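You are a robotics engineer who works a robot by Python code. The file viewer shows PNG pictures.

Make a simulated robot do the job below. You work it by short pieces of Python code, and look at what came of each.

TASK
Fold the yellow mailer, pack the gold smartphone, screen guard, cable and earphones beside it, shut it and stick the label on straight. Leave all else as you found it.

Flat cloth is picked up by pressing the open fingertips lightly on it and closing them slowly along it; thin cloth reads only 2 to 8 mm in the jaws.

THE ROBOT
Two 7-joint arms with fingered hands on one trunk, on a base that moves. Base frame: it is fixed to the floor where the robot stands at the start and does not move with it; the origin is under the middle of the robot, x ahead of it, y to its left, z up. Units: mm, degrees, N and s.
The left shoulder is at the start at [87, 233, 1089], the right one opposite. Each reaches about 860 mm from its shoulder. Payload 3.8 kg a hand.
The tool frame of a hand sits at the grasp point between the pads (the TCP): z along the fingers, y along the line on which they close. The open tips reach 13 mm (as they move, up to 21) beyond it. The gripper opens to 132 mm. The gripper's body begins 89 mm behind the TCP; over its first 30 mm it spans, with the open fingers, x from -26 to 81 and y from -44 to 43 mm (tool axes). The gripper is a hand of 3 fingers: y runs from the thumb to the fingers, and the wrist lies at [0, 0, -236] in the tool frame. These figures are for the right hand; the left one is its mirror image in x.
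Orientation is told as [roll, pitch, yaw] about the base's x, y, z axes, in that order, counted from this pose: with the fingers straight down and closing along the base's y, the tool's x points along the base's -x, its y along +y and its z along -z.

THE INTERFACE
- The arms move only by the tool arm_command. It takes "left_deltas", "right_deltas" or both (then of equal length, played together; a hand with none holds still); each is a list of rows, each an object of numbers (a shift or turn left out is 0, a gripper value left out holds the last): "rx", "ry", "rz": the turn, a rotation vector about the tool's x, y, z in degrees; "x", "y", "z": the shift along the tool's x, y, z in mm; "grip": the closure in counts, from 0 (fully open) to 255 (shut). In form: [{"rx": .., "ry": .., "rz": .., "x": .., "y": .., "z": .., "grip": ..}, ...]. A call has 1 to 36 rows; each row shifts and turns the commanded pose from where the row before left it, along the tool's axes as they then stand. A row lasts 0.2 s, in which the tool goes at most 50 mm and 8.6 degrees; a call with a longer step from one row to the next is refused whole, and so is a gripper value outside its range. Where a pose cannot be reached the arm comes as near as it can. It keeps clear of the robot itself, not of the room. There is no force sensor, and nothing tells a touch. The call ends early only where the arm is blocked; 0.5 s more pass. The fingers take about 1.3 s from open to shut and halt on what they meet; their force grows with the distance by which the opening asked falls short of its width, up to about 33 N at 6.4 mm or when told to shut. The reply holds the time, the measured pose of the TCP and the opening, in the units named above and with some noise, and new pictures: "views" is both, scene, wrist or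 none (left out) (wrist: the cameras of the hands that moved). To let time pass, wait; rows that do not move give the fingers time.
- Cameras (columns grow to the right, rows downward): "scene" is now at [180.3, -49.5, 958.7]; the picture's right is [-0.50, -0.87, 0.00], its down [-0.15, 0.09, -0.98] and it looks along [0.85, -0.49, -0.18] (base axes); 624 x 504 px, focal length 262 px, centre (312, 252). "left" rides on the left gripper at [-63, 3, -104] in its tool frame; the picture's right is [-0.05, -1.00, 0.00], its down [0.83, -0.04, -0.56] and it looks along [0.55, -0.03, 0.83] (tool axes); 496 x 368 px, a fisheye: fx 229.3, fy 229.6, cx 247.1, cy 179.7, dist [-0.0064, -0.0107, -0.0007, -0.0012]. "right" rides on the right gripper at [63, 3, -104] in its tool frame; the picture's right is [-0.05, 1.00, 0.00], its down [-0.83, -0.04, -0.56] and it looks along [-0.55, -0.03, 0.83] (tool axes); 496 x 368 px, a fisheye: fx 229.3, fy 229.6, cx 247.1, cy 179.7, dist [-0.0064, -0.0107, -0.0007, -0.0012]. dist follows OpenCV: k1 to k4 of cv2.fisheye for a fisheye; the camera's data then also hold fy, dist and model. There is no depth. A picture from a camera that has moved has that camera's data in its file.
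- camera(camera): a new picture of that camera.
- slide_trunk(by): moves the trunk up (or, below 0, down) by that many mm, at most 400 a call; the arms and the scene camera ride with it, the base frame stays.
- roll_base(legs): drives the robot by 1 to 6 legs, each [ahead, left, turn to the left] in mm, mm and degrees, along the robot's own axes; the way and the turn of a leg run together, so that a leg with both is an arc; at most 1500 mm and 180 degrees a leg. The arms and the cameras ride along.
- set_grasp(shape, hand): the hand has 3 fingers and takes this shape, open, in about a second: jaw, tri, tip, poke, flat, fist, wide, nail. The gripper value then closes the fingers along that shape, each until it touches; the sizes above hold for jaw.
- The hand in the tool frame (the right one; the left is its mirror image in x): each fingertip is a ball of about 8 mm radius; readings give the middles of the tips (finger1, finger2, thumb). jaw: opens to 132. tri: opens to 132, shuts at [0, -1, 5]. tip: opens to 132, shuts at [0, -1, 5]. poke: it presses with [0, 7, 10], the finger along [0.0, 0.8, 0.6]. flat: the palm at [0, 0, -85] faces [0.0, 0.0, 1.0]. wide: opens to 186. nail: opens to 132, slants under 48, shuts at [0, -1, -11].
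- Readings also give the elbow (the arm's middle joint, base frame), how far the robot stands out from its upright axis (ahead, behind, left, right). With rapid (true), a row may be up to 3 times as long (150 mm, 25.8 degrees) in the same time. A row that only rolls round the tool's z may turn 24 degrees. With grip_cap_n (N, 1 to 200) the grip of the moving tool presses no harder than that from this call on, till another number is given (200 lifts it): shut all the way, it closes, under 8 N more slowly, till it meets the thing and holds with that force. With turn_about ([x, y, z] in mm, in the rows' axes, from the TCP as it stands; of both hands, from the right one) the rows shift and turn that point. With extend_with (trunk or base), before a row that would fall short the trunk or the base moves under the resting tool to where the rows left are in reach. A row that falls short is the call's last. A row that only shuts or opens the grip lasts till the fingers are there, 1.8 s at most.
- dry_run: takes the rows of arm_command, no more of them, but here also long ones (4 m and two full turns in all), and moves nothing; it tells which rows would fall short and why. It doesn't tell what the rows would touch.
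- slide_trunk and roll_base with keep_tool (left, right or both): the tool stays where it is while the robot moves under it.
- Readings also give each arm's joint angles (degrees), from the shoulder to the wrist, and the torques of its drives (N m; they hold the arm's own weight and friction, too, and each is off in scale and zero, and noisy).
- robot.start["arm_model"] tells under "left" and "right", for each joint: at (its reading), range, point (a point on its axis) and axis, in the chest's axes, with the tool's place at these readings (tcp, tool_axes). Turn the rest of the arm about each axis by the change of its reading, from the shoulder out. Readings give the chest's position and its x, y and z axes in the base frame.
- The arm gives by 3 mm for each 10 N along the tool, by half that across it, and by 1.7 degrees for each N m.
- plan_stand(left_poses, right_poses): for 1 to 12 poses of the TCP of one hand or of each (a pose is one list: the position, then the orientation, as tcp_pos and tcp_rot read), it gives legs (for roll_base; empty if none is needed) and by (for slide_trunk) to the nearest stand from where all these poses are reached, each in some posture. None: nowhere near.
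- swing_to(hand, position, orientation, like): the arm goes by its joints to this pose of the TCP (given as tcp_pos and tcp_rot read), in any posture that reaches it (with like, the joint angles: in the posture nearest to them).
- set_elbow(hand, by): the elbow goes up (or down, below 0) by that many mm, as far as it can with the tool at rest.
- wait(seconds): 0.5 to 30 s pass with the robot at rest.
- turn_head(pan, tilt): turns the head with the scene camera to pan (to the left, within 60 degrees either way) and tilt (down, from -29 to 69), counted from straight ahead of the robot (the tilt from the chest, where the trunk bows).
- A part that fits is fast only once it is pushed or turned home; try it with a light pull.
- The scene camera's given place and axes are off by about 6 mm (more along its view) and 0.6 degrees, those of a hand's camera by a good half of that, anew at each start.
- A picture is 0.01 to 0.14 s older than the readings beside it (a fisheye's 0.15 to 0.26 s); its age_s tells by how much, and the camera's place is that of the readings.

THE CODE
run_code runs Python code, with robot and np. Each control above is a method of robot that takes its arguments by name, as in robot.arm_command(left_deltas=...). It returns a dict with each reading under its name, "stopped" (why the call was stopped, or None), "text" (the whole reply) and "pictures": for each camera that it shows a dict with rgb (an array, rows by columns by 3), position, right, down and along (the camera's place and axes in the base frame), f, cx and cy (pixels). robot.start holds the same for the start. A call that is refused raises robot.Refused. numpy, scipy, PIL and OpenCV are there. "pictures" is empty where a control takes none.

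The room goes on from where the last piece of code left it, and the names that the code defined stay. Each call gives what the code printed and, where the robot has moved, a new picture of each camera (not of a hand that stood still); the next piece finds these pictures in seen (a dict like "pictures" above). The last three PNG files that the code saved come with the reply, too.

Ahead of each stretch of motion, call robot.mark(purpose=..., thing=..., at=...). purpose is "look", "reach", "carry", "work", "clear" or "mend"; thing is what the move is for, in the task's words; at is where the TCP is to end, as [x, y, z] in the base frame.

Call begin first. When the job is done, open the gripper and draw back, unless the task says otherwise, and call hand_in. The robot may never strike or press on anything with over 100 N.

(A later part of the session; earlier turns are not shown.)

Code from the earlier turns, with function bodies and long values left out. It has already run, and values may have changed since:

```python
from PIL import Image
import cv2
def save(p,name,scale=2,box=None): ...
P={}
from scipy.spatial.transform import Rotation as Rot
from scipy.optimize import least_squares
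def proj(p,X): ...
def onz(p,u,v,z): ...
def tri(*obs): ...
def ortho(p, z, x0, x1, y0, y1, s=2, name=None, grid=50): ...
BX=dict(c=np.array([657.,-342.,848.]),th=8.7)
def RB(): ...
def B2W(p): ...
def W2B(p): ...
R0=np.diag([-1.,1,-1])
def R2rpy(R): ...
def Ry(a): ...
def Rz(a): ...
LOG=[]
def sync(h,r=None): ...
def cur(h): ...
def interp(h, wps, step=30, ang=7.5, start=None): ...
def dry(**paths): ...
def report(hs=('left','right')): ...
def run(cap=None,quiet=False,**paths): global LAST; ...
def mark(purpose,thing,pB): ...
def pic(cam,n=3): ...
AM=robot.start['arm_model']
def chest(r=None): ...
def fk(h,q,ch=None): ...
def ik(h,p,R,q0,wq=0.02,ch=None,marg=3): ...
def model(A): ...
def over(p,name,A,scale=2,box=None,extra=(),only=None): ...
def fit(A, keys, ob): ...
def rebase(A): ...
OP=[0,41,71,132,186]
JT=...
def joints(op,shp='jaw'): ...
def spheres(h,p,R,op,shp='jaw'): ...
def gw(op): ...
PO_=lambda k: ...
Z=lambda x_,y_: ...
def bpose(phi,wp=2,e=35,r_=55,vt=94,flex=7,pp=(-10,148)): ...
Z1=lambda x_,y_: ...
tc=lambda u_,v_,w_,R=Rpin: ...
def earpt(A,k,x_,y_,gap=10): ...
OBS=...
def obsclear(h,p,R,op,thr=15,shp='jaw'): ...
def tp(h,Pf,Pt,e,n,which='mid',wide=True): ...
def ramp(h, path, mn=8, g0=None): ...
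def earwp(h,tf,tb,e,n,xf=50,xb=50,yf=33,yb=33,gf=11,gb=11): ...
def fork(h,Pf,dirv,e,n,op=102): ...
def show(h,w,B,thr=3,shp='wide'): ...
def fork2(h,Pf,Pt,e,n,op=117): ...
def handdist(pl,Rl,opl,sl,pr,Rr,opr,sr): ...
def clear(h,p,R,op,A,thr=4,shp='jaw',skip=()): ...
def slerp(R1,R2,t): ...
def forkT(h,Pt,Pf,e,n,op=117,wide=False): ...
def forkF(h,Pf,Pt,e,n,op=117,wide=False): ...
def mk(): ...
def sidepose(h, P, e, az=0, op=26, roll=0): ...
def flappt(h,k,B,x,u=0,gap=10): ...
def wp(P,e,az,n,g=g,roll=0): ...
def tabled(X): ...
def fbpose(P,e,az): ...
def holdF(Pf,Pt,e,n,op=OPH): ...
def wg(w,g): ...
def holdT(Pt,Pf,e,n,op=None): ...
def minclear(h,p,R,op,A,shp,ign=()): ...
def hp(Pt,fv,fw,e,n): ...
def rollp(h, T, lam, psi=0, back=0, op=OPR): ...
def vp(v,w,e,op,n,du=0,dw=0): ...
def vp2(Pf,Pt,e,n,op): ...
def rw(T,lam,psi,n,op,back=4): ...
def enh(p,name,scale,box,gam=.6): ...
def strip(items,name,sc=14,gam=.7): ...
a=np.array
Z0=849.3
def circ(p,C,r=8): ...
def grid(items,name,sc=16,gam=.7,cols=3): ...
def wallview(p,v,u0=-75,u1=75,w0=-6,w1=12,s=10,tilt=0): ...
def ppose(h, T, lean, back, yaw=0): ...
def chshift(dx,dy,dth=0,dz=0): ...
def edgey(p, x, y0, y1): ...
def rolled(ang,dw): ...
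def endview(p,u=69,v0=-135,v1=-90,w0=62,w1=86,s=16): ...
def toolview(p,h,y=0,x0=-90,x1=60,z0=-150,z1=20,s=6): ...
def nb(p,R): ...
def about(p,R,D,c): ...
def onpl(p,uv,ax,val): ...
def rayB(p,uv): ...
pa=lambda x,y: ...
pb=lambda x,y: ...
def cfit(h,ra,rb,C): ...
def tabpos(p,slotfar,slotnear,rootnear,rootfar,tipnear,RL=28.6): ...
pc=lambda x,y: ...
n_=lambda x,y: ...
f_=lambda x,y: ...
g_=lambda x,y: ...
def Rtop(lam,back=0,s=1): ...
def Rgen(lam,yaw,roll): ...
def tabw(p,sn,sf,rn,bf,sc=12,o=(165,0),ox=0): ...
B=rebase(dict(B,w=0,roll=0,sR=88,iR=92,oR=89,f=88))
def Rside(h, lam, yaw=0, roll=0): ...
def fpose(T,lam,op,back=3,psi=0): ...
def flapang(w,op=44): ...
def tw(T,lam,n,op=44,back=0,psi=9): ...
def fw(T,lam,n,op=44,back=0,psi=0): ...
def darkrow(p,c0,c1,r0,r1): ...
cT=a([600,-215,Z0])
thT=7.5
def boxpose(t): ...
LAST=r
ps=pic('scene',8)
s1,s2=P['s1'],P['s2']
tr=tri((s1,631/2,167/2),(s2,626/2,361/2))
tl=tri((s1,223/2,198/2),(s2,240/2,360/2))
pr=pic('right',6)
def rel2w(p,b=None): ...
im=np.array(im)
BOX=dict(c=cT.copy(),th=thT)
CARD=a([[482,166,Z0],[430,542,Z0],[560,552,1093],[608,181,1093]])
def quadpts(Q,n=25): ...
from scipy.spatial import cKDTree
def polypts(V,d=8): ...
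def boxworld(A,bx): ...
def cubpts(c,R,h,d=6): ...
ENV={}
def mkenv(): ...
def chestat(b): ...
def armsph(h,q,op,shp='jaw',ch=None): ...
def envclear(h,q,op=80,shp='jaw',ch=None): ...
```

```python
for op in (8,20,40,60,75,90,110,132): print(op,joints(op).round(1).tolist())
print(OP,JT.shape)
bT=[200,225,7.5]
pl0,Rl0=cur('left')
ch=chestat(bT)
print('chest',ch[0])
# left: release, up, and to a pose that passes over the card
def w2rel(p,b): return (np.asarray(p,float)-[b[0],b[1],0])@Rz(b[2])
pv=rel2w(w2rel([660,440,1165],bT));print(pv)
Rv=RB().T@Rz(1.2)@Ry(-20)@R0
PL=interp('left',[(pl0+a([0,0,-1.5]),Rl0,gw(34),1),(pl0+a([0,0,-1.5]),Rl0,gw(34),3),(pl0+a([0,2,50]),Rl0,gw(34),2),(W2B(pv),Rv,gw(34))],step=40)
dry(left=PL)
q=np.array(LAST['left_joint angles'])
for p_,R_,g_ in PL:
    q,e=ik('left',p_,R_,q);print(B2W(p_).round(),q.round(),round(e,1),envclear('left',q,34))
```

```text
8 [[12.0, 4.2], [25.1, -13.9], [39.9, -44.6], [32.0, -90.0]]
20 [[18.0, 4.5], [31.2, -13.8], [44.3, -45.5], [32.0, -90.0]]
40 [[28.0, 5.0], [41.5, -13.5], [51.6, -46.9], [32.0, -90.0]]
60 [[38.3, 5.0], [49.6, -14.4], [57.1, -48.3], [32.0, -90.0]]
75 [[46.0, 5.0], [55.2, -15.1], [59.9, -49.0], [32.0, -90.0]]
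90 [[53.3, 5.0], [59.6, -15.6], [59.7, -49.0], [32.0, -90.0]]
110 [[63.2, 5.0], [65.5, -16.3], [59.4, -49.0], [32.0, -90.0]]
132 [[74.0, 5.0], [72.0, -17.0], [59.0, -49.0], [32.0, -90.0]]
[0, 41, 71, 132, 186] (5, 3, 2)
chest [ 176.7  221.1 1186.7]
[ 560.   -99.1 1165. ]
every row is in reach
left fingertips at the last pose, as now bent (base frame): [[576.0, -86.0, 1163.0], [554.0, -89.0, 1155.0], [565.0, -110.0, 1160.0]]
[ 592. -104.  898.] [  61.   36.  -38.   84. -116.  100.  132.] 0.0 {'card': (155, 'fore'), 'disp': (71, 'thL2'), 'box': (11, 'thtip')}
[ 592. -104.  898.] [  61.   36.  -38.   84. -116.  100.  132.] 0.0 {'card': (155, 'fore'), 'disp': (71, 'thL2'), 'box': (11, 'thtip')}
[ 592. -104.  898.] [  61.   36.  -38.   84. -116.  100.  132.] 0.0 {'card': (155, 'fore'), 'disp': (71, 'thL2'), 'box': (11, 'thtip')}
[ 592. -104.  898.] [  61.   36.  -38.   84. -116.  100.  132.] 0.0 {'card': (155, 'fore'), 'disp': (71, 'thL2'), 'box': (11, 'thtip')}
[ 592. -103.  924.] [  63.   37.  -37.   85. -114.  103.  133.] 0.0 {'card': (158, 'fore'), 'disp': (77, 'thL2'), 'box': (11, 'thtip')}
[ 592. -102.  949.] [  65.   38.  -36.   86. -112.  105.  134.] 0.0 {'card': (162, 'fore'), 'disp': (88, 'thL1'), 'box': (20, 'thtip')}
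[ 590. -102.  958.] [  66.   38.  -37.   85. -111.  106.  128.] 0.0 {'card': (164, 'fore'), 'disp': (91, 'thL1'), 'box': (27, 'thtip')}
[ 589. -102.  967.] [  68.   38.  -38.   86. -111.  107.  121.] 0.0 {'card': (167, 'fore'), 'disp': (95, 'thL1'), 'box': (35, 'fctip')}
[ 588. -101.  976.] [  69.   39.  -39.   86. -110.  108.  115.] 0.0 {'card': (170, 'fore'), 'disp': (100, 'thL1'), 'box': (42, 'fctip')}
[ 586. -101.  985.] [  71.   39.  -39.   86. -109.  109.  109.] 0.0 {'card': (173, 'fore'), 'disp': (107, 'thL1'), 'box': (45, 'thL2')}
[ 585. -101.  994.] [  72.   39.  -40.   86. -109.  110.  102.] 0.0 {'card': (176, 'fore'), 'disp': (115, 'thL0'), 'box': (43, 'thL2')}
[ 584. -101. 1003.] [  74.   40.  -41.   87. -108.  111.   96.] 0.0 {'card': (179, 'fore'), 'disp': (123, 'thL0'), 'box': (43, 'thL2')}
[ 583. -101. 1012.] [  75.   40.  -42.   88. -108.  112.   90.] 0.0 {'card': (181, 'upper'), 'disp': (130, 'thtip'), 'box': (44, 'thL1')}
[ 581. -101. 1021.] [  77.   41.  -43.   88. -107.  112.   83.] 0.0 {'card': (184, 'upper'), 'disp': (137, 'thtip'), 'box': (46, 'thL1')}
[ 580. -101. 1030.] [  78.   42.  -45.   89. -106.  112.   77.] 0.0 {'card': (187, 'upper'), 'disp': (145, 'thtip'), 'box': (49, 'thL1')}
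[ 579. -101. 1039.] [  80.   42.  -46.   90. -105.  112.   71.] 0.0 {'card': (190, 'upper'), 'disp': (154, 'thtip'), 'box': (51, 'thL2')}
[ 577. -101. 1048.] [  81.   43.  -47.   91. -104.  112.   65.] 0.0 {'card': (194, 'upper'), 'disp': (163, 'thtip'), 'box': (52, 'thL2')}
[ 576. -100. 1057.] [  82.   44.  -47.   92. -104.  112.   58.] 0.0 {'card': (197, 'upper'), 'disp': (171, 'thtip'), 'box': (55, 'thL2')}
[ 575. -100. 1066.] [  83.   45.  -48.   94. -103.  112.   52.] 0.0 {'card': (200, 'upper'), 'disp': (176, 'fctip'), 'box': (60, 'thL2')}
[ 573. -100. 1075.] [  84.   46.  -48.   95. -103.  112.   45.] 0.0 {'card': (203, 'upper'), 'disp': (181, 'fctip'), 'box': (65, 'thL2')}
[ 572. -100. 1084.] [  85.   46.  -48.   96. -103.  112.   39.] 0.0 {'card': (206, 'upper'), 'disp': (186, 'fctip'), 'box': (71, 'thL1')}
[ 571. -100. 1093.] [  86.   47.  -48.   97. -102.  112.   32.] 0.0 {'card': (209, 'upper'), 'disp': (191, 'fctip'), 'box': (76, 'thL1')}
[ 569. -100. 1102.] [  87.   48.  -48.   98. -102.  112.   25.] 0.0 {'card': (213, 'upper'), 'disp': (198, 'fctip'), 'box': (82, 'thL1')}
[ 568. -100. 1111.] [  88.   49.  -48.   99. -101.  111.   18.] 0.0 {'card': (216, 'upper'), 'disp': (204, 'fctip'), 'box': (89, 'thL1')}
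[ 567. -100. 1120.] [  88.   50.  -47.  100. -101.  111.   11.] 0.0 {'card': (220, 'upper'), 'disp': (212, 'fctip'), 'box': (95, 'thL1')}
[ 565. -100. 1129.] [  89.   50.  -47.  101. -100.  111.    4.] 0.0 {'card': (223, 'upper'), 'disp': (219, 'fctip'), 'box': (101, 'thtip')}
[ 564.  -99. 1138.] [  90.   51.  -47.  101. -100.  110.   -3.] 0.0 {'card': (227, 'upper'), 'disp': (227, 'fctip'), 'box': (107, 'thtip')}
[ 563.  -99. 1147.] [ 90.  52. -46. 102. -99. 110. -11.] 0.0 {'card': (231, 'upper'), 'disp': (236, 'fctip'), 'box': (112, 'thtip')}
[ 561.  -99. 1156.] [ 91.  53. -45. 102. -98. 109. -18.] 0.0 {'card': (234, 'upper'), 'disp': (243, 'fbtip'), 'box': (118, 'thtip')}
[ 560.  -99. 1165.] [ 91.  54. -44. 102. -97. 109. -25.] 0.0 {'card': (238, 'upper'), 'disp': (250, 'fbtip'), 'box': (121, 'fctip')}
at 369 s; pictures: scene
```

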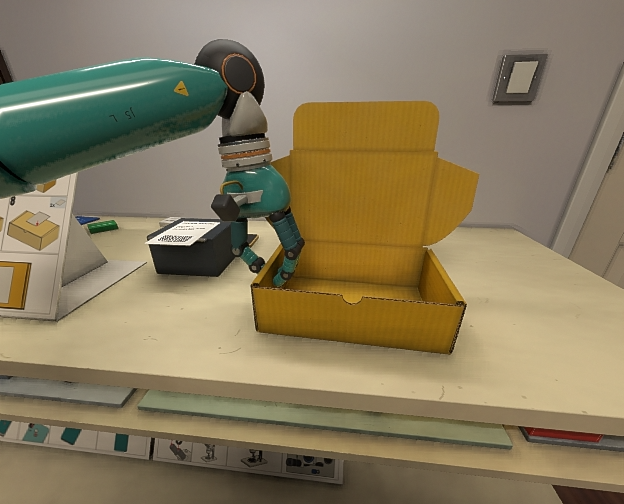

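```python
Rv=RB().T@Rz(1.2)@Ry(-15)@Rz(180)@R0
pv=rel2w(w2rel([665,450,1160],bT))
PL=interp('left',[(pl0+a([0,0,-1.5]),Rl0,gw(34),1),(pl0+a([0,0,-1.5]),Rl0,gw(34),3),(pl0+a([0,2,50]),Rl0,gw(34),2),(W2B(pv),Rv,gw(34))],step=40)
dry(left=PL)
q=np.array(LAST['left_joint angles'])
for p_,R_,g_ in PL:
    q,e=ik('left',p_,R_,q);print(B2W(p_).round(),q.round(),round(e,1),envclear('left',q,34))
b0=a(LAST['robot x, y, heading'])
for t in np.linspace(0,1,9):
    b=b0+(a(bT)-b0)*t;ch=chestat(b);print(b.round(),envclear('left',q,34,ch=ch),envclear('right',LAST['right_joint angles'],73,ch=ch))
```

```text
every row is in reach
left fingertips at the last pose, as now bent (base frame): [[559.0, -103.0, 1151.0], [583.0, -99.0, 1157.0], [570.0, -79.0, 1155.0]]
[ 592. -104.  898.] [  61.   36.  -38.   84. -116.  100.  132.] 0.0 {'card': (155, 'fore'), 'disp': (71, 'thL2'), 'box': (11, 'thtip')}
[ 592. -104.  898.] [  61.   36.  -38.   84. -116.  100.  132.] 0.0 {'card': (155, 'fore'), 'disp': (71, 'thL2'), 'box': (11, 'thtip')}
[ 592. -104.  898.] [  61.   36.  -38.   84. -116.  100.  132.] 0.0 {'card': (155, 'fore'), 'disp': (71, 'thL2'), 'box': (11, 'thtip')}
[ 592. -104.  898.] [  61.   36.  -38.   84. -116.  100.  132.] 0.0 {'card': (155, 'fore'), 'disp': (71, 'thL2'), 'box': (11, 'thtip')}
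[ 592. -103.  924.] [  63.   37.  -37.   85. -114.  103.  133.] 0.0 {'card': (158, 'fore'), 'disp': (77, 'thL2'), 'box': (11, 'thtip')}
[ 592. -102.  949.] [  65.   38.  -36.   86. -112.  105.  134.] 0.0 {'card': (162, 'fore'), 'disp': (88, 'thL1'), 'box': (20, 'thtip')}
[ 588. -100.  984.] [  67.   39.  -34.   89. -111.  108.  137.] 0.0 {'card': (169, 'fore'), 'disp': (105, 'thL1'), 'box': (52, 'thtip')}
[ 583.  -98. 1020.] [  69.   40.  -33.   92. -110.  112.  140.] 0.0 {'card': (176, 'fore'), 'disp': (128, 'thL0'), 'box': (72, 'block')}
[ 579.  -96. 1055.] [  74.   43.  -35.   94. -107.  112.  144.] 0.0 {'card': (185, 'upper'), 'disp': (153, 'thtip'), 'box': (81, 'fbtip')}
[ 575.  -94. 1090.] [  79.   46.  -37.   96. -103.  112.  147.] 0.0 {'card': (197, 'upper'), 'disp': (180, 'thtip'), 'box': (89, 'fbtip')}
[ 570.  -92. 1125.] [ 84.  49. -40.  97. -99. 112. 149.] 0.0 {'card': (212, 'upper'), 'disp': (211, 'thtip'), 'box': (96, 'fbtip')}
[ 566.  -90. 1160.] [ 90.  52. -43.  97. -96. 112. 151.] 0.0 {'card': (231, 'upper'), 'disp': (242, 'thtip'), 'box': (107, 'fbtip')}
[  79. -262.    1.] {'card': (231, 'upper'), 'disp': (242, 'thtip'), 'box': (107, 'fbtip')} {'card': (783, 'upper'), 'disp': (680, 'thtip'), 'box': (317, 'thtip')}
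[  94. -201.    2.] {'card': (176, 'thL1'), 'disp': (223, 'thtip'), 'box': (111, 'fbtip')} {'card': (725, 'upper'), 'disp': (612, 'thtip'), 'box': (251, 'thtip')}
[ 109. -140.    3.] {'card': (117, 'thL1'), 'disp': (218, 'fctip'), 'box': (143, 'fbtip')} {'card': (668, 'upper'), 'disp': (543, 'thtip'), 'box': (187, 'thtip')}
[124. -80.   4.] {'card': (67, 'thtip'), 'disp': (216, 'fctip'), 'box': (177, 'fbtip')} {'card': (603, 'fbtip'), 'disp': (475, 'thtip'), 'box': (129, 'thtip')}
[140. -19.   4.] {'card': (55, 'thtip'), 'disp': (220, 'fctip'), 'box': (224, 'fcL1')} {'card': (536, 'fbtip'), 'disp': (407, 'thtip'), 'box': (87, 'thtip')}
[155.  42.   5.] {'card': (53, 'fctip'), 'disp': (235, 'fctip'), 'box': (277, 'fcL1')} {'card': (469, 'fbtip'), 'disp': (339, 'thtip'), 'box': (81, 'thtip')}
[170. 103.   6.] {'card': (62, 'fctip'), 'disp': (266, 'fctip'), 'box': (335, 'fcL1')} {'card': (402, 'fbtip'), 'disp': (272, 'thtip'), 'box': (79, 'fctip')}
[185. 164.   7.] {'card': (76, 'fctip'), 'disp': (307, 'fctip'), 'box': (396, 'fcL1')} {'card': (336, 'fbtip'), 'disp': (207, 'thtip'), 'box': (62, 'thL2')}
[200. 225.   8.] {'card': (92, 'fctip'), 'disp': (355, 'fcL1'), 'box': (457, 'fcL2')} {'card': (269, 'fbtip'), 'disp': (146, 'thtip'), 'box': (33, 'thL2')}
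at 369 s; pictures: scene
```

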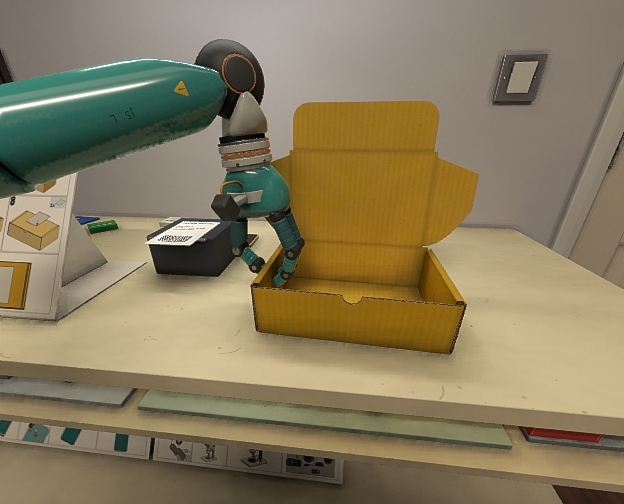

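```python
mark('clear','yellow mailer',W2B(pv))
run(left=PL,cap=200)
pl=pic('left',6);P['e1l']=pl;save(pl,'l.png',2.5)
ps=pic('scene',6);P['e1s']=ps;over(ps,'s.png',B,2)
```

```text
left at [-18.3 128.4 307.4] err [-1.  -0.3 -3.3] rot [-0.1  0.2 -0.1] w 33.3 q [ 98  58 -57  97 -88 102 151] 
   tips [[-31.6, 105.8, 298.9], [-7.7, 102.8, 306.2], [-14.6, 154.5, 303.4]]
at 372 s; pictures: scene, left, l.png, s.png
```

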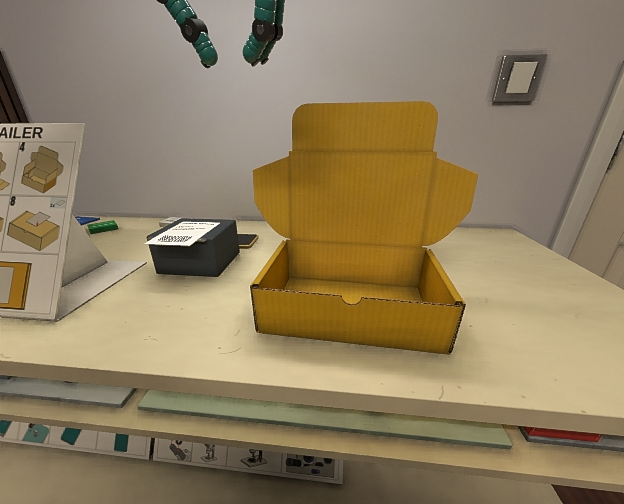

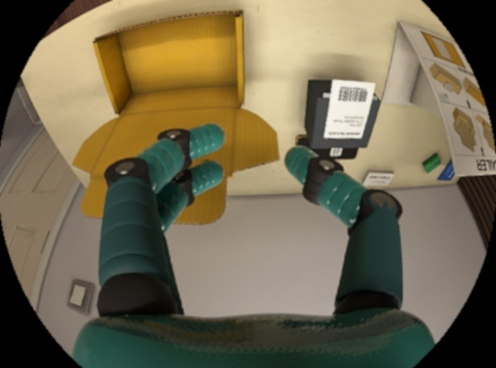

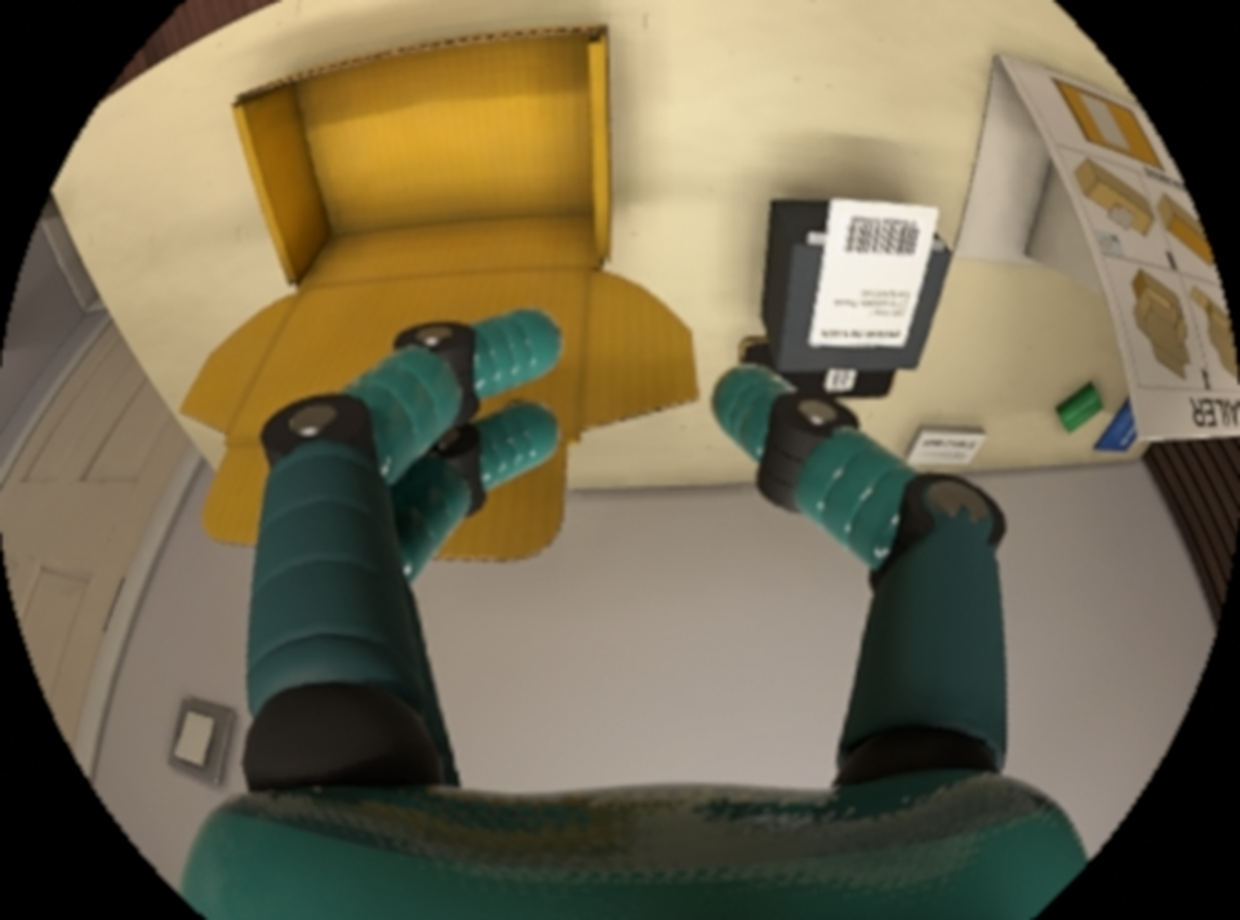

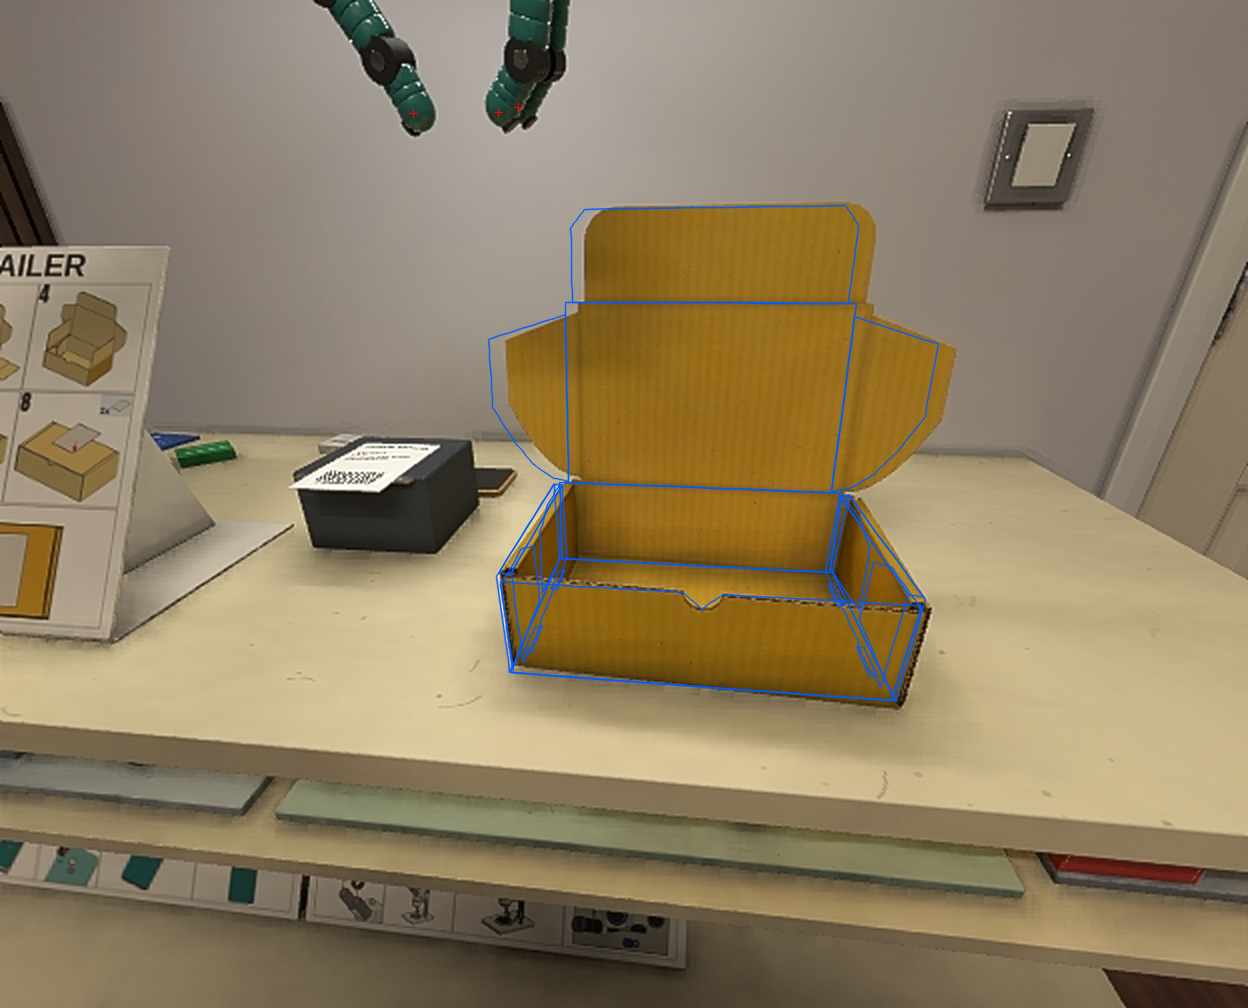

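```python
obs=[(ps,'f',(0,113.3),(902/2,707/2)),(ps,'f',(0,-113.3),(517/2,667/2)),(ps,'f',(69.7,113.3),(930/2,610/2)),(ps,'f',(69.7,-113.3),(503/2,574/2)),
(ps,'lid',(140,105.5),(579/2,302/2)),(ps,'lid',(140,-105.5),(873/2,304/2)),(ps,'dL',(60,-113),(505/2,340/2)),(ps,'dR',(60,113),(956/2,348/2)),(ps,'b',(0,-107),(838/2,575/2))]
A=fit(dict(B),['u','v','th','b','lid','f'],obs)
print(A)
over(ps,'s.png',A,2)
ortho(pl,Z0+8,450,1000,-100,750,1.5,'o.png')
```

```text
{'u': -1.2, 'v': -6.1, 'th': -2.8, 'b': 91.4, 'lid': -12.8, 'f': 87.5} res [-1.6  0.6  1.   0.1 -0.3  0.2  2.   0.6  0.6  0.5 -0.4  0.5 -0.4 -0.8  0.6 -0.8 -1.6  0.5]
{'u': np.float64(-1.1732816896199214), 'v': np.float64(-6.075990328994084), 'th': np.float64(-2.76044076026661), 'w': 0, 'roll': 0, 'pitch': 0, 'f': np.float64(87.49600285294075), 'b': np.float64(91.35883997060725), 'lid': np.float64(-12.801306664021425), 'tuck': 0, 'efL': 90, 'efR': 90, 'ebL': 90, 'ebR': 88, 'oL': 89, 'oR': 89, 'sL': 88, 'sR': 88, 'iL': 92, 'iR': 92, 'dL': np.float64(2.9112307132495956), 'dR': np.float64(-0.1800402664139274)}
at 372 s; pictures: s.png, o.png
```

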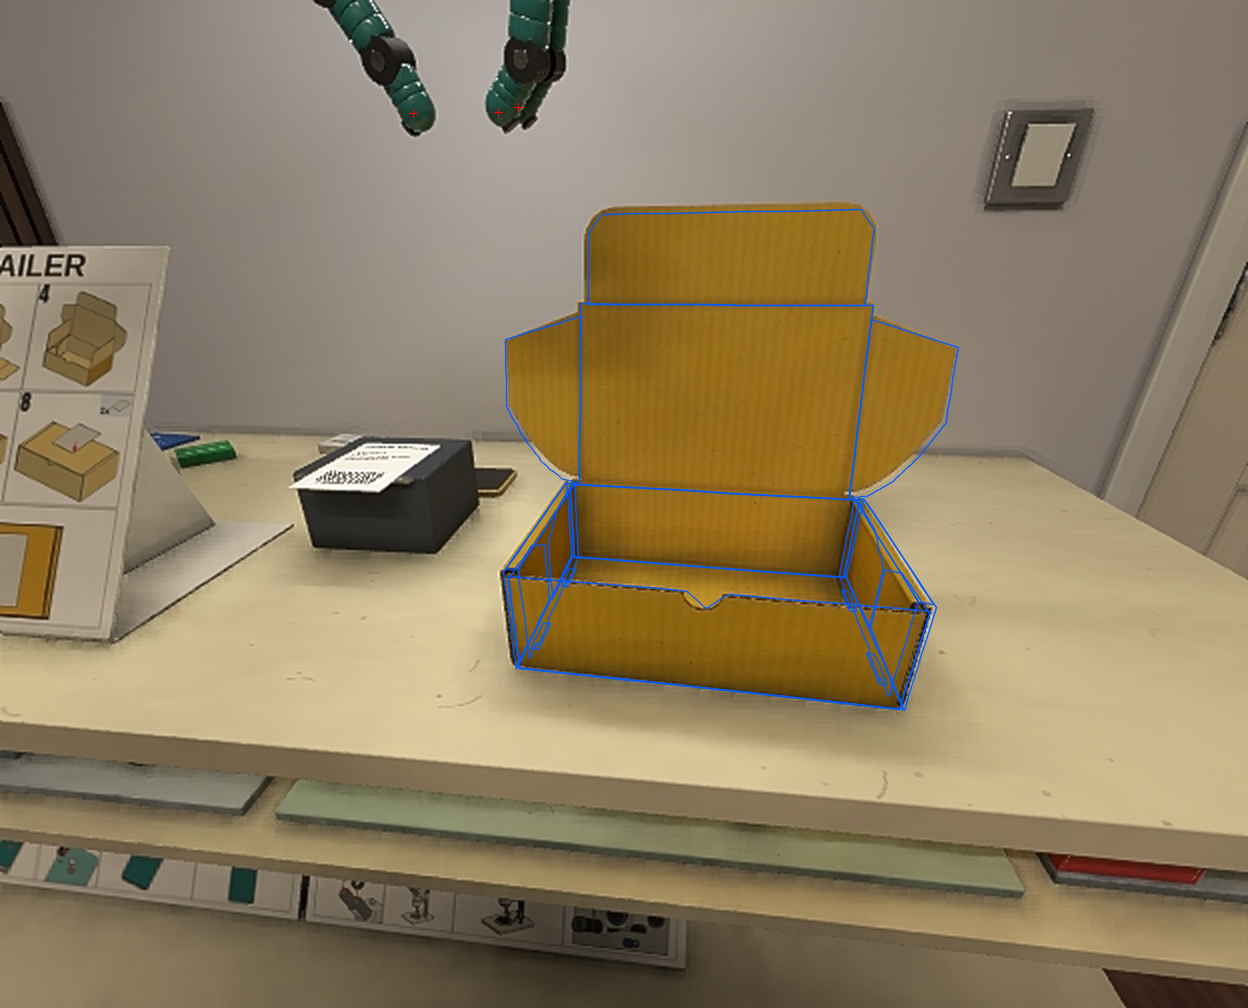

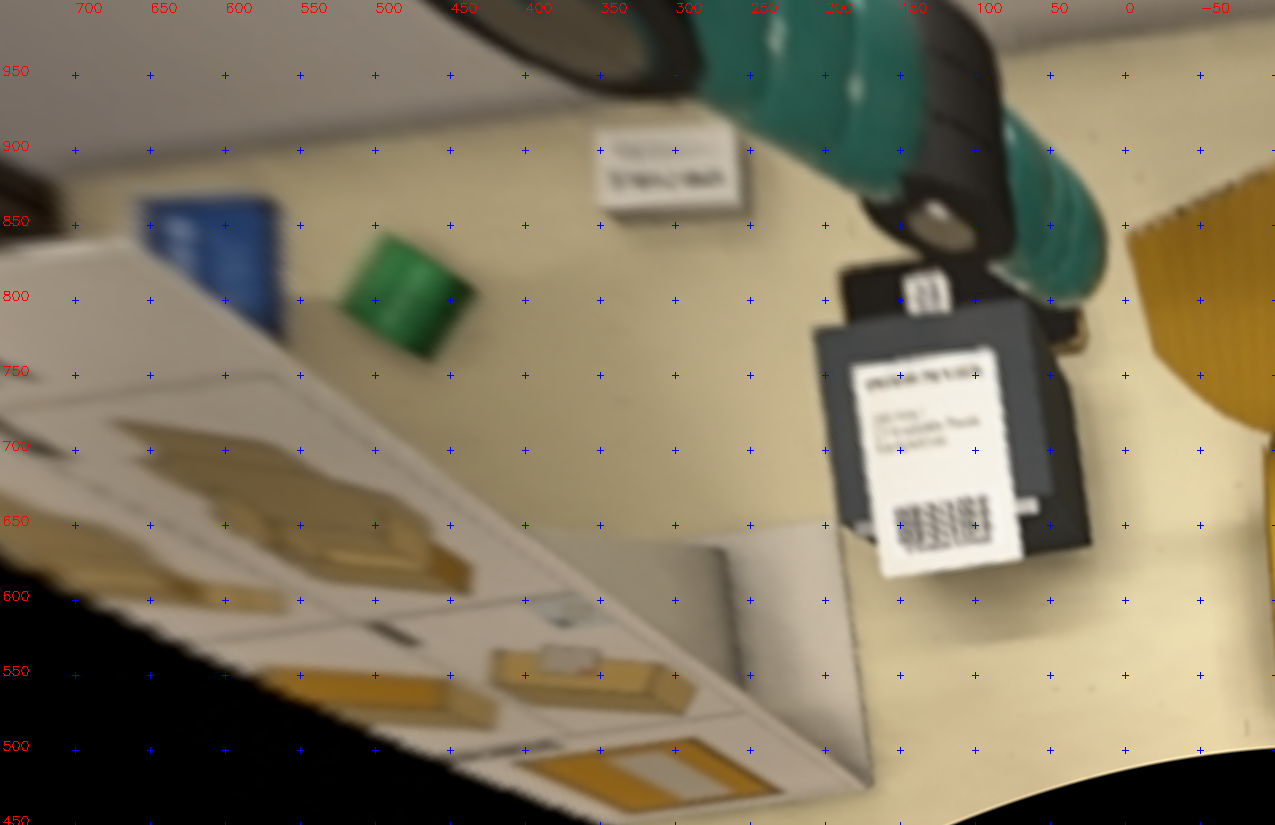

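```python
import linecache
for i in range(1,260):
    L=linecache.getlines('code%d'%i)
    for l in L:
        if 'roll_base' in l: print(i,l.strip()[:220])
B=rebase(A);B.update(b=87,lid=-6);BOX=dict(c=BX['c'].copy(),th=BX['th']);mkenv();print(BX)
over(pl,'l.png',B,2.5)
```

```text
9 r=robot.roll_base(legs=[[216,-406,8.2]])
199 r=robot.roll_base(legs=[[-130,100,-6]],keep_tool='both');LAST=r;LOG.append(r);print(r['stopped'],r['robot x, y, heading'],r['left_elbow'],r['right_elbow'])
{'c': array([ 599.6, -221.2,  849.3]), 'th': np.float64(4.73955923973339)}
at 372 s; pictures: l.png
```

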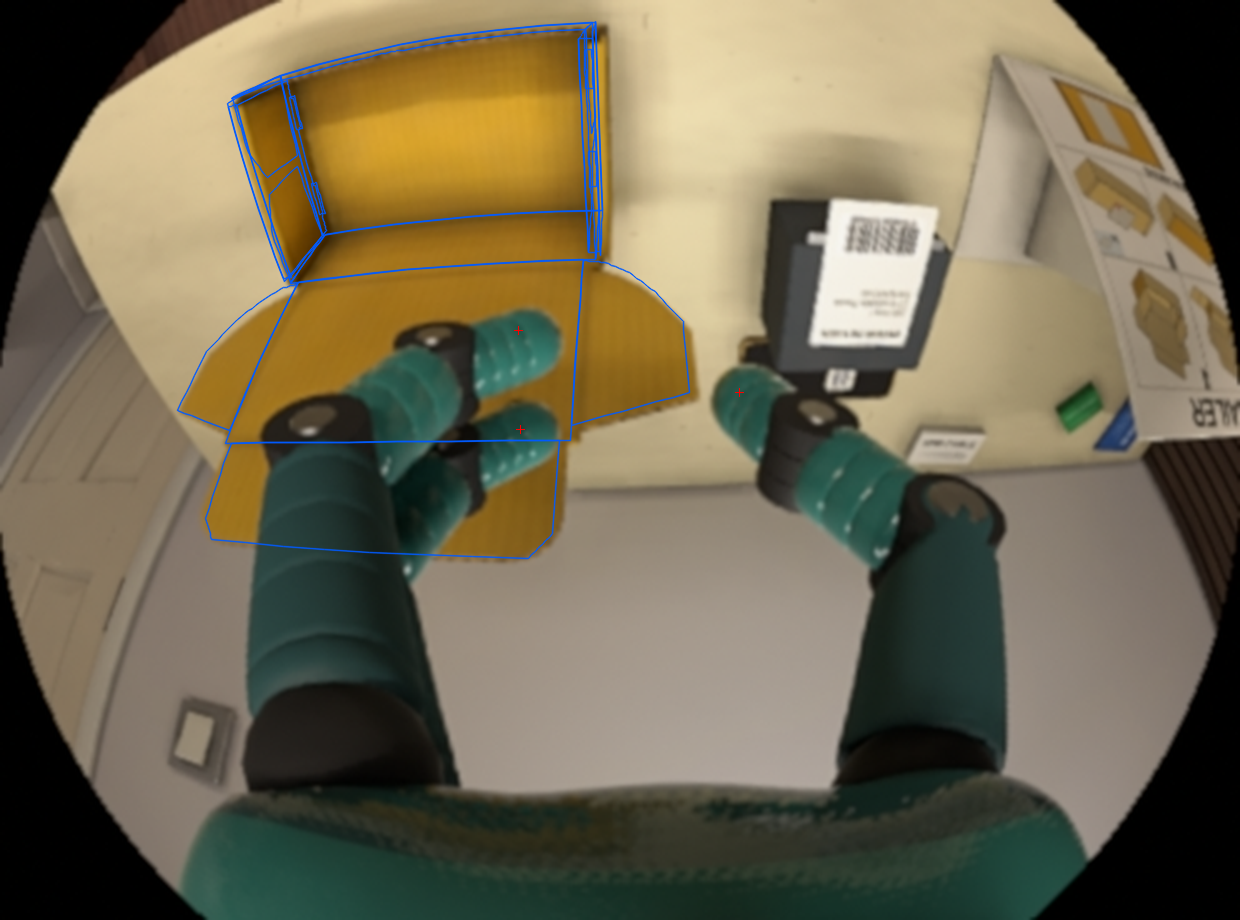

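```python
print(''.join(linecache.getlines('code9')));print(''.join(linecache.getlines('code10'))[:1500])
print(LOG[0]['text'][:300],LOG[0]['stopped'])
print(robot.plan_stand(left_poses=[[800,480,865,0,-15,180],[885,305,865,0,-20,180],[790,610,862,0,-15,180]])['text'])
print(robot.plan_stand(right_poses=[[795,108,862,0,0,97]])['text'])
```

```text
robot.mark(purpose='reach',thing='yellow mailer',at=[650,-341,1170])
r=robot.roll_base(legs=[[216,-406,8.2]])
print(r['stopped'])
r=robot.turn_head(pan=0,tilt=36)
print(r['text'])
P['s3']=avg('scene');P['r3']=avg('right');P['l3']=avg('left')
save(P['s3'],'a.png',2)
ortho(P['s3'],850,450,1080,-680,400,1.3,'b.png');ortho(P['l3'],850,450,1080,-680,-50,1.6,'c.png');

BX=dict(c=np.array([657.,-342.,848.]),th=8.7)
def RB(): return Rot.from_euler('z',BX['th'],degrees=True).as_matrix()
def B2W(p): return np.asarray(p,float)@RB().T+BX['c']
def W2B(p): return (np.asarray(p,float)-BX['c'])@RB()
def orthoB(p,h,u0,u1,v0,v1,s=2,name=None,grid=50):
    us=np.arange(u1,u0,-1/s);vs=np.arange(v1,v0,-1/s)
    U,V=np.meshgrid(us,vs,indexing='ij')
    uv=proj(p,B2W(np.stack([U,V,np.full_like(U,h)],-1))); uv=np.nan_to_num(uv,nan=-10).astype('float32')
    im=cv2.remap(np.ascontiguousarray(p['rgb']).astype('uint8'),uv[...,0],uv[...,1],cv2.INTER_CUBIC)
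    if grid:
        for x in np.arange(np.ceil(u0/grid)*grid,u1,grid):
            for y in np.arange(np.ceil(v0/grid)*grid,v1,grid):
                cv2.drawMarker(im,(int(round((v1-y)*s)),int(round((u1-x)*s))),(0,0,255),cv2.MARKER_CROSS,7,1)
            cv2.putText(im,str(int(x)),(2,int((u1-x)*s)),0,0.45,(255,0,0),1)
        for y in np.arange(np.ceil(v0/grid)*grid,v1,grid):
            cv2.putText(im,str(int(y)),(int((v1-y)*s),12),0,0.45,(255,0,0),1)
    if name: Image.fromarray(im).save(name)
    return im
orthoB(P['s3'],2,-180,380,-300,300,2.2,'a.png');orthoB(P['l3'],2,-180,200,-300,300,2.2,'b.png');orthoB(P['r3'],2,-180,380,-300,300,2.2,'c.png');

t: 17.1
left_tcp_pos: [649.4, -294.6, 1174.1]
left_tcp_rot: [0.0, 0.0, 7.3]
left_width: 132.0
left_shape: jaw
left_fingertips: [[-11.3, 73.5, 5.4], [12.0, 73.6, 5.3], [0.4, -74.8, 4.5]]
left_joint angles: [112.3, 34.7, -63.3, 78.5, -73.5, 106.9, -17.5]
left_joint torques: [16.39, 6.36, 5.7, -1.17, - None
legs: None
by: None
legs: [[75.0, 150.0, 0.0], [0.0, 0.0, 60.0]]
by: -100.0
at 372 s; pictures: scene
```

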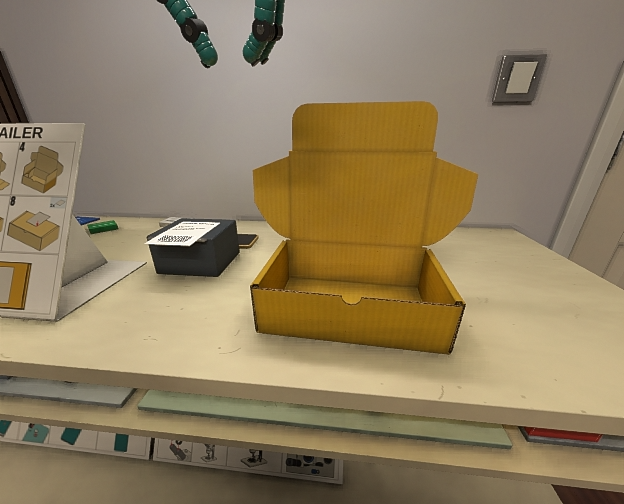

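```python
def edge(b): return -( (a(b[:2])-a([482.6,-377.1]))@a([np.cos(np.radians(7.5)),np.sin(np.radians(7.5))]))
def stand(h,p,rpy):
    r=robot.plan_stand(**{h+'_poses':[list(p)+list(rpy)]})
    if r['legs'] is None: print(h,p,rpy,'None');return
    b=a(LAST['robot x, y, heading'],float)
    for l in r['legs']:
        b[:2]+=(Rz(b[2]+l[2]/2)@[l[0],l[1],0])[:2];b[2]+=l[2]
    print(h,p,rpy,r['legs'],r['by'],'->',b.round(),'edge',round(edge(b)))
print(edge([210.4,-349.7]))
for x in (750,800,850,880,910,940): stand('left',[x,-30,862],[0,0,180])
for p in ([800,480,865],[885,305,865],[790,610,862]):
    for pit in (0,20,35): stand('left',p,[0,pit,180])
print(R2rpy(Ry(-20)@Rz(180)@R0))
```

```text
266.29487359912184
left [750, -30, 862] [0, 0, 180] [[75.0, 0.0, 0.0], [0.0, 0.0, -15.0]] -100.0 -> [ 154. -261.  -14.] edge 311
left [800, -30, 862] [0, 0, 180] [[75.0, 0.0, 0.0], [0.0, 0.0, -15.0]] -200.0 -> [ 154. -261.  -14.] edge 311
left [850, -30, 862] [0, 0, 180] [[75.0, 0.0, 0.0], [0.0, 0.0, -30.0]] -100.0 -> [ 154. -261.  -29.] edge 311
left [880, -30, 862] [0, 0, 180] [[75.0, 75.0, 0.0], [0.0, 0.0, -60.0]] -100.0 -> [ 153. -186.  -59.] edge 302
left [910, -30, 862] [0, 0, 180] [[75.0, 150.0, 0.0], [0.0, 0.0, -60.0]] -100.0 -> [ 151. -111.  -59.] edge 294
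left [940, -30, 862] [0, 0, 180] [[75.0, 150.0, 0.0], [0.0, 0.0, -60.0]] -100.0 -> [ 151. -111.  -59.] edge 294
left [800, 480, 865] [0, 0, 180] [[75.0, 300.0, 0.0], [0.0, 0.0, -30.0]] -100.0 -> [148.  39. -29.] edge 278
left [800, 480, 865] [0, 20, 180] [[75.0, 300.0, 0.0], [0.0, 0.0, -15.0]] -100.0 -> [148.  39. -14.] edge 278
left [800, 480, 865] [0, 35, 180] [[75.0, 300.0, 0.0]] -100.0 -> [148.  39.   1.] edge 278
left [885, 305, 865] [0, 0, 180] [[75.0, 300.0, 0.0], [0.0, 0.0, -60.0]] -100.0 -> [148.  39. -59.] edge 278
left [885, 305, 865] [0, 20, 180] [[75.0, 225.0, 0.0], [0.0, 0.0, -30.0]] -100.0 -> [149. -36. -29.] edge 286
left [885, 305, 865] [0, 35, 180] [[75.0, 150.0, 0.0], [0.0, 0.0, -15.0]] -200.0 -> [ 151. -111.  -14.] edge 294
left [790, 610, 862] [0, 0, 180] [[0.0, 600.0, 0.0], [0.0, 0.0, -30.0]] -100.0 -> [ 67. 338. -29.] edge 319
left [790, 610, 862] [0, 20, 180] [[0.0, 525.0, 0.0], [0.0, 0.0, -30.0]] -100.0 -> [ 68. 263. -29.] edge 327
left [790, 610, 862] [0, 35, 180] [[0.0, 450.0, 0.0], [0.0, 0.0, -15.0]] -100.0 -> [ 70. 188. -14.] edge 336
[  0.  20. 180.]
at 372 s; pictures: scene
```

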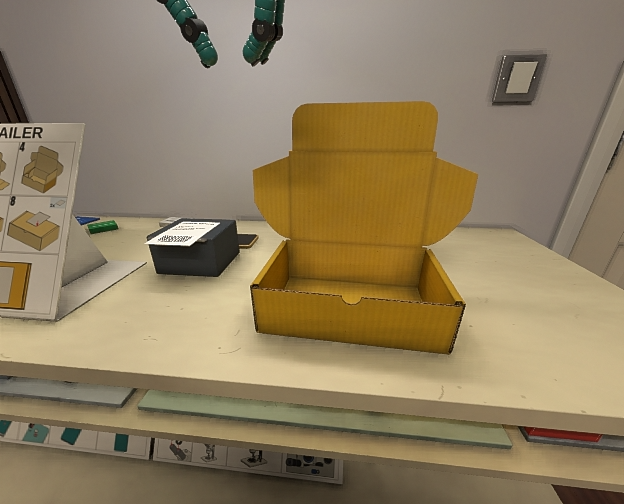

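```python
def Rw(yaw,lean=0,az=0):
    # world orientation: yaw of the hand (0: R0), wrist leaning by 'lean' away from azimuth az (toward the robot)
    return Rz(az)@Ry(-lean)@Rz(yaw-az)@R0
def WB(p,R): return W2B(p),RB().T@R
def swiv(h,pw,Rw_,ch,angs,q0=None,op=80,shp='jaw'):
    p,R=WB(pw,Rw_);rg=np.array(AM[h]['range']);lo,hi=rg[:,0]+3,rg[:,1]-3;out=[]
    seeds=[q0] if q0 is not None else [[80,70,-60,70,-90,80,s] for s in(-120,0,120)]
    c=fk(h,seeds[0],ch)[2];S=c[1];W=p-236*R[:,2];d=(W-S)/np.linalg.norm(W-S);side=np.cross([0,0,1],d)*(1 if h=='left' else -1);side/=np.linalg.norm(side);up=np.cross(d,side)*(1 if h=='left' else -1)
    for an in angs:
        n=side*np.sin(np.radians(an))-up*np.cos(np.radians(an));best=None
        def f(q):
            a_,b_,c,_=fk(h,q,ch);return np.r_[a_-p,3*np.degrees(Rot.from_matrix(b_@R.T).as_rotvec()),0.1*((c[3]-c[1])@n)]
        for s in seeds:
            r=least_squares(f,np.clip(np.array(s,float),lo+.1,hi-.1),bounds=(lo,hi),max_nfev=40)
            if best is None or r.cost<best.cost: best=r
        c=fk(h,best.x,ch)[2]
        out.append((an,best.x.round().astype(int).tolist(),round(float(np.linalg.norm(best.fun[:6])),1),B2W(c[3]).round().astype(int).tolist(),envclear(h,best.x,op,shp,ch)['card']))
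    return out
T={'phoneA':([795,108,862],Rw(97)),'phoneB':([795,108,862],Rw(-83)),'blue':([780,610,860],Rw(180)),'blue0':([780,610,860],Rw(0)),'white':([885,305,862],Rw(180,12)),'green':([800,480,862],Rw(145)),'boxA':([600,-221,865],Rw(95)),'boxB':([600,-221,865],Rw(-85))}
for b in ([130,100,-45],[125,140,-55]):
    ch=chestat(b);print('stand',b,edge(b))
    for k,(p_,R_) in T.items():
        for o in swiv('left',p_,R_,ch,[20,55]): print('  ',k,o)
```

```text
stand [130, 100, -45] 287.30941181221897
   phoneA (20, [69, 79, -80, 79, -83, 69, 66], 0.0, [625, 332, 1200], (53, 'upper'))
   phoneA (55, [106, 70, -142, 78, -49, 46, 54], 0.0, [622, 259, 1289], (97, 'fore'))
   phoneB (20, [69, 79, -80, 79, -83, 69, -114], 0.0, [625, 332, 1200], (53, 'upper'))
   phoneB (55, [106, 70, -142, 78, -49, 46, -126], 0.0, [622, 259, 1289], (97, 'fore'))
   blue (20, [-24, 83, 14, 45, -82, 77, 79], 0.0, [500, 526, 1159], (3, 'fore'))
   blue (55, [-24, 95, -16, 45, -51, 66, 74], 0.0, [518, 511, 1202], (37, 'fore'))
   blue0 (20, [-24, 83, 14, 45, -82, 77, -101], 0.0, [500, 526, 1159], (3, 'fore'))
   blue0 (55, [-24, 95, -16, 45, -51, 66, -106], 0.0, [518, 511, 1202], (37, 'fore'))
   white (20, [29, 90, -41, 71, -90, 62, 126], 0.0, [581, 435, 1181], (35, 'fore'))
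   white (55, [97, 89, -140, 71, -53, 38, 116], 0.0, [604, 370, 1271], (105, 'fore'))
   green (20, [-21, 88, 9, 66, -83, 74, 68], 0.0, [514, 516, 1177], (19, 'fore'))
   green (55, [-2, 105, -40, 67, -51, 56, 60], 0.0, [541, 478, 1249], (74, 'fore'))
   boxA (20, [93, 32, -96, 61, -77, 70, 95], 0.0, [570, 61, 1195], (104, 'upper'))
   boxA (55, [108, 25, -131, 60, -42, 54, 84], 0.0, [532, 24, 1258], (170, 'upper'))
   boxB (20, [93, 32, -96, 60, -77, 70, -85], 0.0, [570, 61, 1195], (104, 'upper'))
   boxB (55, [108, 25, -131, 60, -42, 54, -96], 0.0, [532, 24, 1258], (170, 'upper'))
stand [125, 140, -55] 287.04558843028593
   phoneA (20, [54, 88, -65, 84, -84, 70, 70], 0.0, [643, 345, 1199], (52, 'upper'))
   phoneA (55, [107, 81, -144, 83, -53, 45, 59], 0.1, [639, 271, 1295], (104, 'fcL1'))
   phoneB (20, [54, 88, -65, 84, -84, 70, -110], 0.0, [643, 345, 1199], (52, 'upper'))
   phoneB (55, [107, 81, -144, 83, -53, 45, -121], 0.1, [639, 271, 1294], (105, 'fore'))
   blue (20, [51, 107, -144, 55, 12, 53, 47], 1.7, [593, 444, 1255], (93, 'fore'))
   blue (55, [53, 108, -144, 57, 10, 51, 48], 0.4, [590, 446, 1259], (95, 'fore'))
   blue0 (20, [51, 107, -144, 55, 12, 53, -133], 1.7, [593, 443, 1255], (93, 'fore'))
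   blue0 (55, [53, 108, -144, 57, 10, 51, -132], 0.4, [590, 446, 1259], (95, 'fore'))
   white (20, [-7, 90, -5, 76, -93, 63, 131], 0.0, [593, 457, 1180], (36, 'upper'))
   white (55, [100, 101, -144, 77, -60, 37, 123], 0.1, [616, 387, 1279], (115, 'fore'))
   green (20, [96, 121, -144, 75, -53, 50, 61], 2.0, [555, 481, 1274], (91, 'fore'))
   green (55, [89, 119, -141, 74, -48, 49, 58], 0.0, [562, 471, 1279], (96, 'fore'))
   boxA (20, [90, 40, -95, 62, -78, 70, 98], 0.0, [585, 62, 1196], (97, 'upper'))
   boxA (55, [107, 33, -132, 62, -42, 53, 87], 0.0, [544, 26, 1261], (162, 'upper'))
   boxB (20, [90, 40, -95, 62, -78, 70, -82], 0.0, [585, 62, 1196], (97, 'upper'))
   boxB (55, [107, 33, -132, 62, -42, 53, -93], 0.0, [544, 26, 1261], (162, 'upper'))
at 372 s; pictures: none, as the robot has not moved
```

```python
def leg(bT):
    b=a(LAST['robot x, y, heading'],float);th=bT[2]-b[2];k=np.sinc(np.radians(th)/2/np.pi)
    v=Rz(-(b[2]+th/2))@[bT[0]-b[0],bT[1]-b[1],0]/k;return [float(v[0]),float(v[1]),float(th)]
def arcpose(b,l,t):
    th=l[2]*t;k=np.sinc(np.radians(th)/2/np.pi);d=Rz(b[2]+th/2)@[l[0]*t*k,l[1]*t*k,0];return [b[0]+d[0],b[1]+d[1],b[2]+th]
def drive(bT,**kw):
    global LAST
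    LAST=robot.roll_base(legs=[leg(bT)],**kw);LOG.append(LAST);print(LAST['stopped'],LAST['robot x, y, heading'],'edge',round(edge(LAST['robot x, y, heading'])))
    if 'keep_tool' not in kw: sync('left');sync('right')
bT=[122,140,-55];l=leg(bT);print(l);b0=LAST['robot x, y, heading']
ok=True
for t in np.linspace(0,1,6):
    b=arcpose(b0,l,t);ch=chestat(b);cl=envclear('left',LAST['left_joint angles'],34,ch=ch);cr=envclear('right',LAST['right_joint angles'],73,ch=ch)
    print(np.round(b),round(edge(b)),cl,cr);ok&=min(v[0] for v in list(cl.values())+list(cr.values()))>40
if ok:
    robot.mark(purpose='reach',thing='gold smartphone',at=[540,-168,1157])
    drive(bT);report()
```

```text
[-149.6852205716958, 393.7766118076298, -56.2]
[  79. -262.    1.] 385 {'card': (241, 'thL1'), 'disp': (243, 'thtip'), 'box': (118, 'fbtip')} {'card': (783, 'upper'), 'disp': (681, 'thtip'), 'box': (312, 'thtip')}
[  55. -182.  -10.] 398 {'card': (226, 'upper'), 'disp': (249, 'thtip'), 'box': (122, 'fbtip')} {'card': (759, 'upper'), 'disp': (703, 'thtip'), 'box': (341, 'thtip')}
[ 48. -98. -21.] 395 {'card': (189, 'upper'), 'disp': (258, 'thtip'), 'box': (123, 'thtip')} {'card': (728, 'upper'), 'disp': (712, 'fbtip'), 'box': (379, 'thtip')}
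[ 57. -14. -33.] 375 {'card': (161, 'upper'), 'disp': (268, 'thtip'), 'box': (124, 'thtip')} {'card': (692, 'upper'), 'disp': (707, 'upper'), 'box': (423, 'thtip')}
[ 82.  66. -44.] 340 {'card': (144, 'upper'), 'disp': (279, 'thtip'), 'box': (127, 'thL1')} {'card': (652, 'upper'), 'disp': (690, 'upper'), 'box': (469, 'thtip')}
[122. 140. -55.] 290 {'card': (129, 'upper'), 'disp': (290, 'upper'), 'box': (135, 'thL1')} {'card': (610, 'upper'), 'disp': (667, 'upper'), 'box': (517, 'thtip')}
None [112.1, 137.9, -54.3] edge 300
left at [-62.3  59.3 308.5] err [0. 0. 0.] rot [0. 0. 0.] w 33.3 q [ 98  58 -57  97 -88 102 151] 
   tips [[-88.4, 56.3, 300.0], [-76.3, 35.5, 307.3], [-39.3, 72.2, 304.5]]
right at [-611.4  -87.   162.7] err [0. 0. 0.] rot [0. 0. 0.] w 72.3 q [ 11 115 -27 104 -22  62  -8] 
   tips [[-632.2, -48.2, 151.2], [-616.1, -41.9, 165.7], [-591.9, -127.7, 158.8]]
at 376 s; pictures: scene, right, left
```

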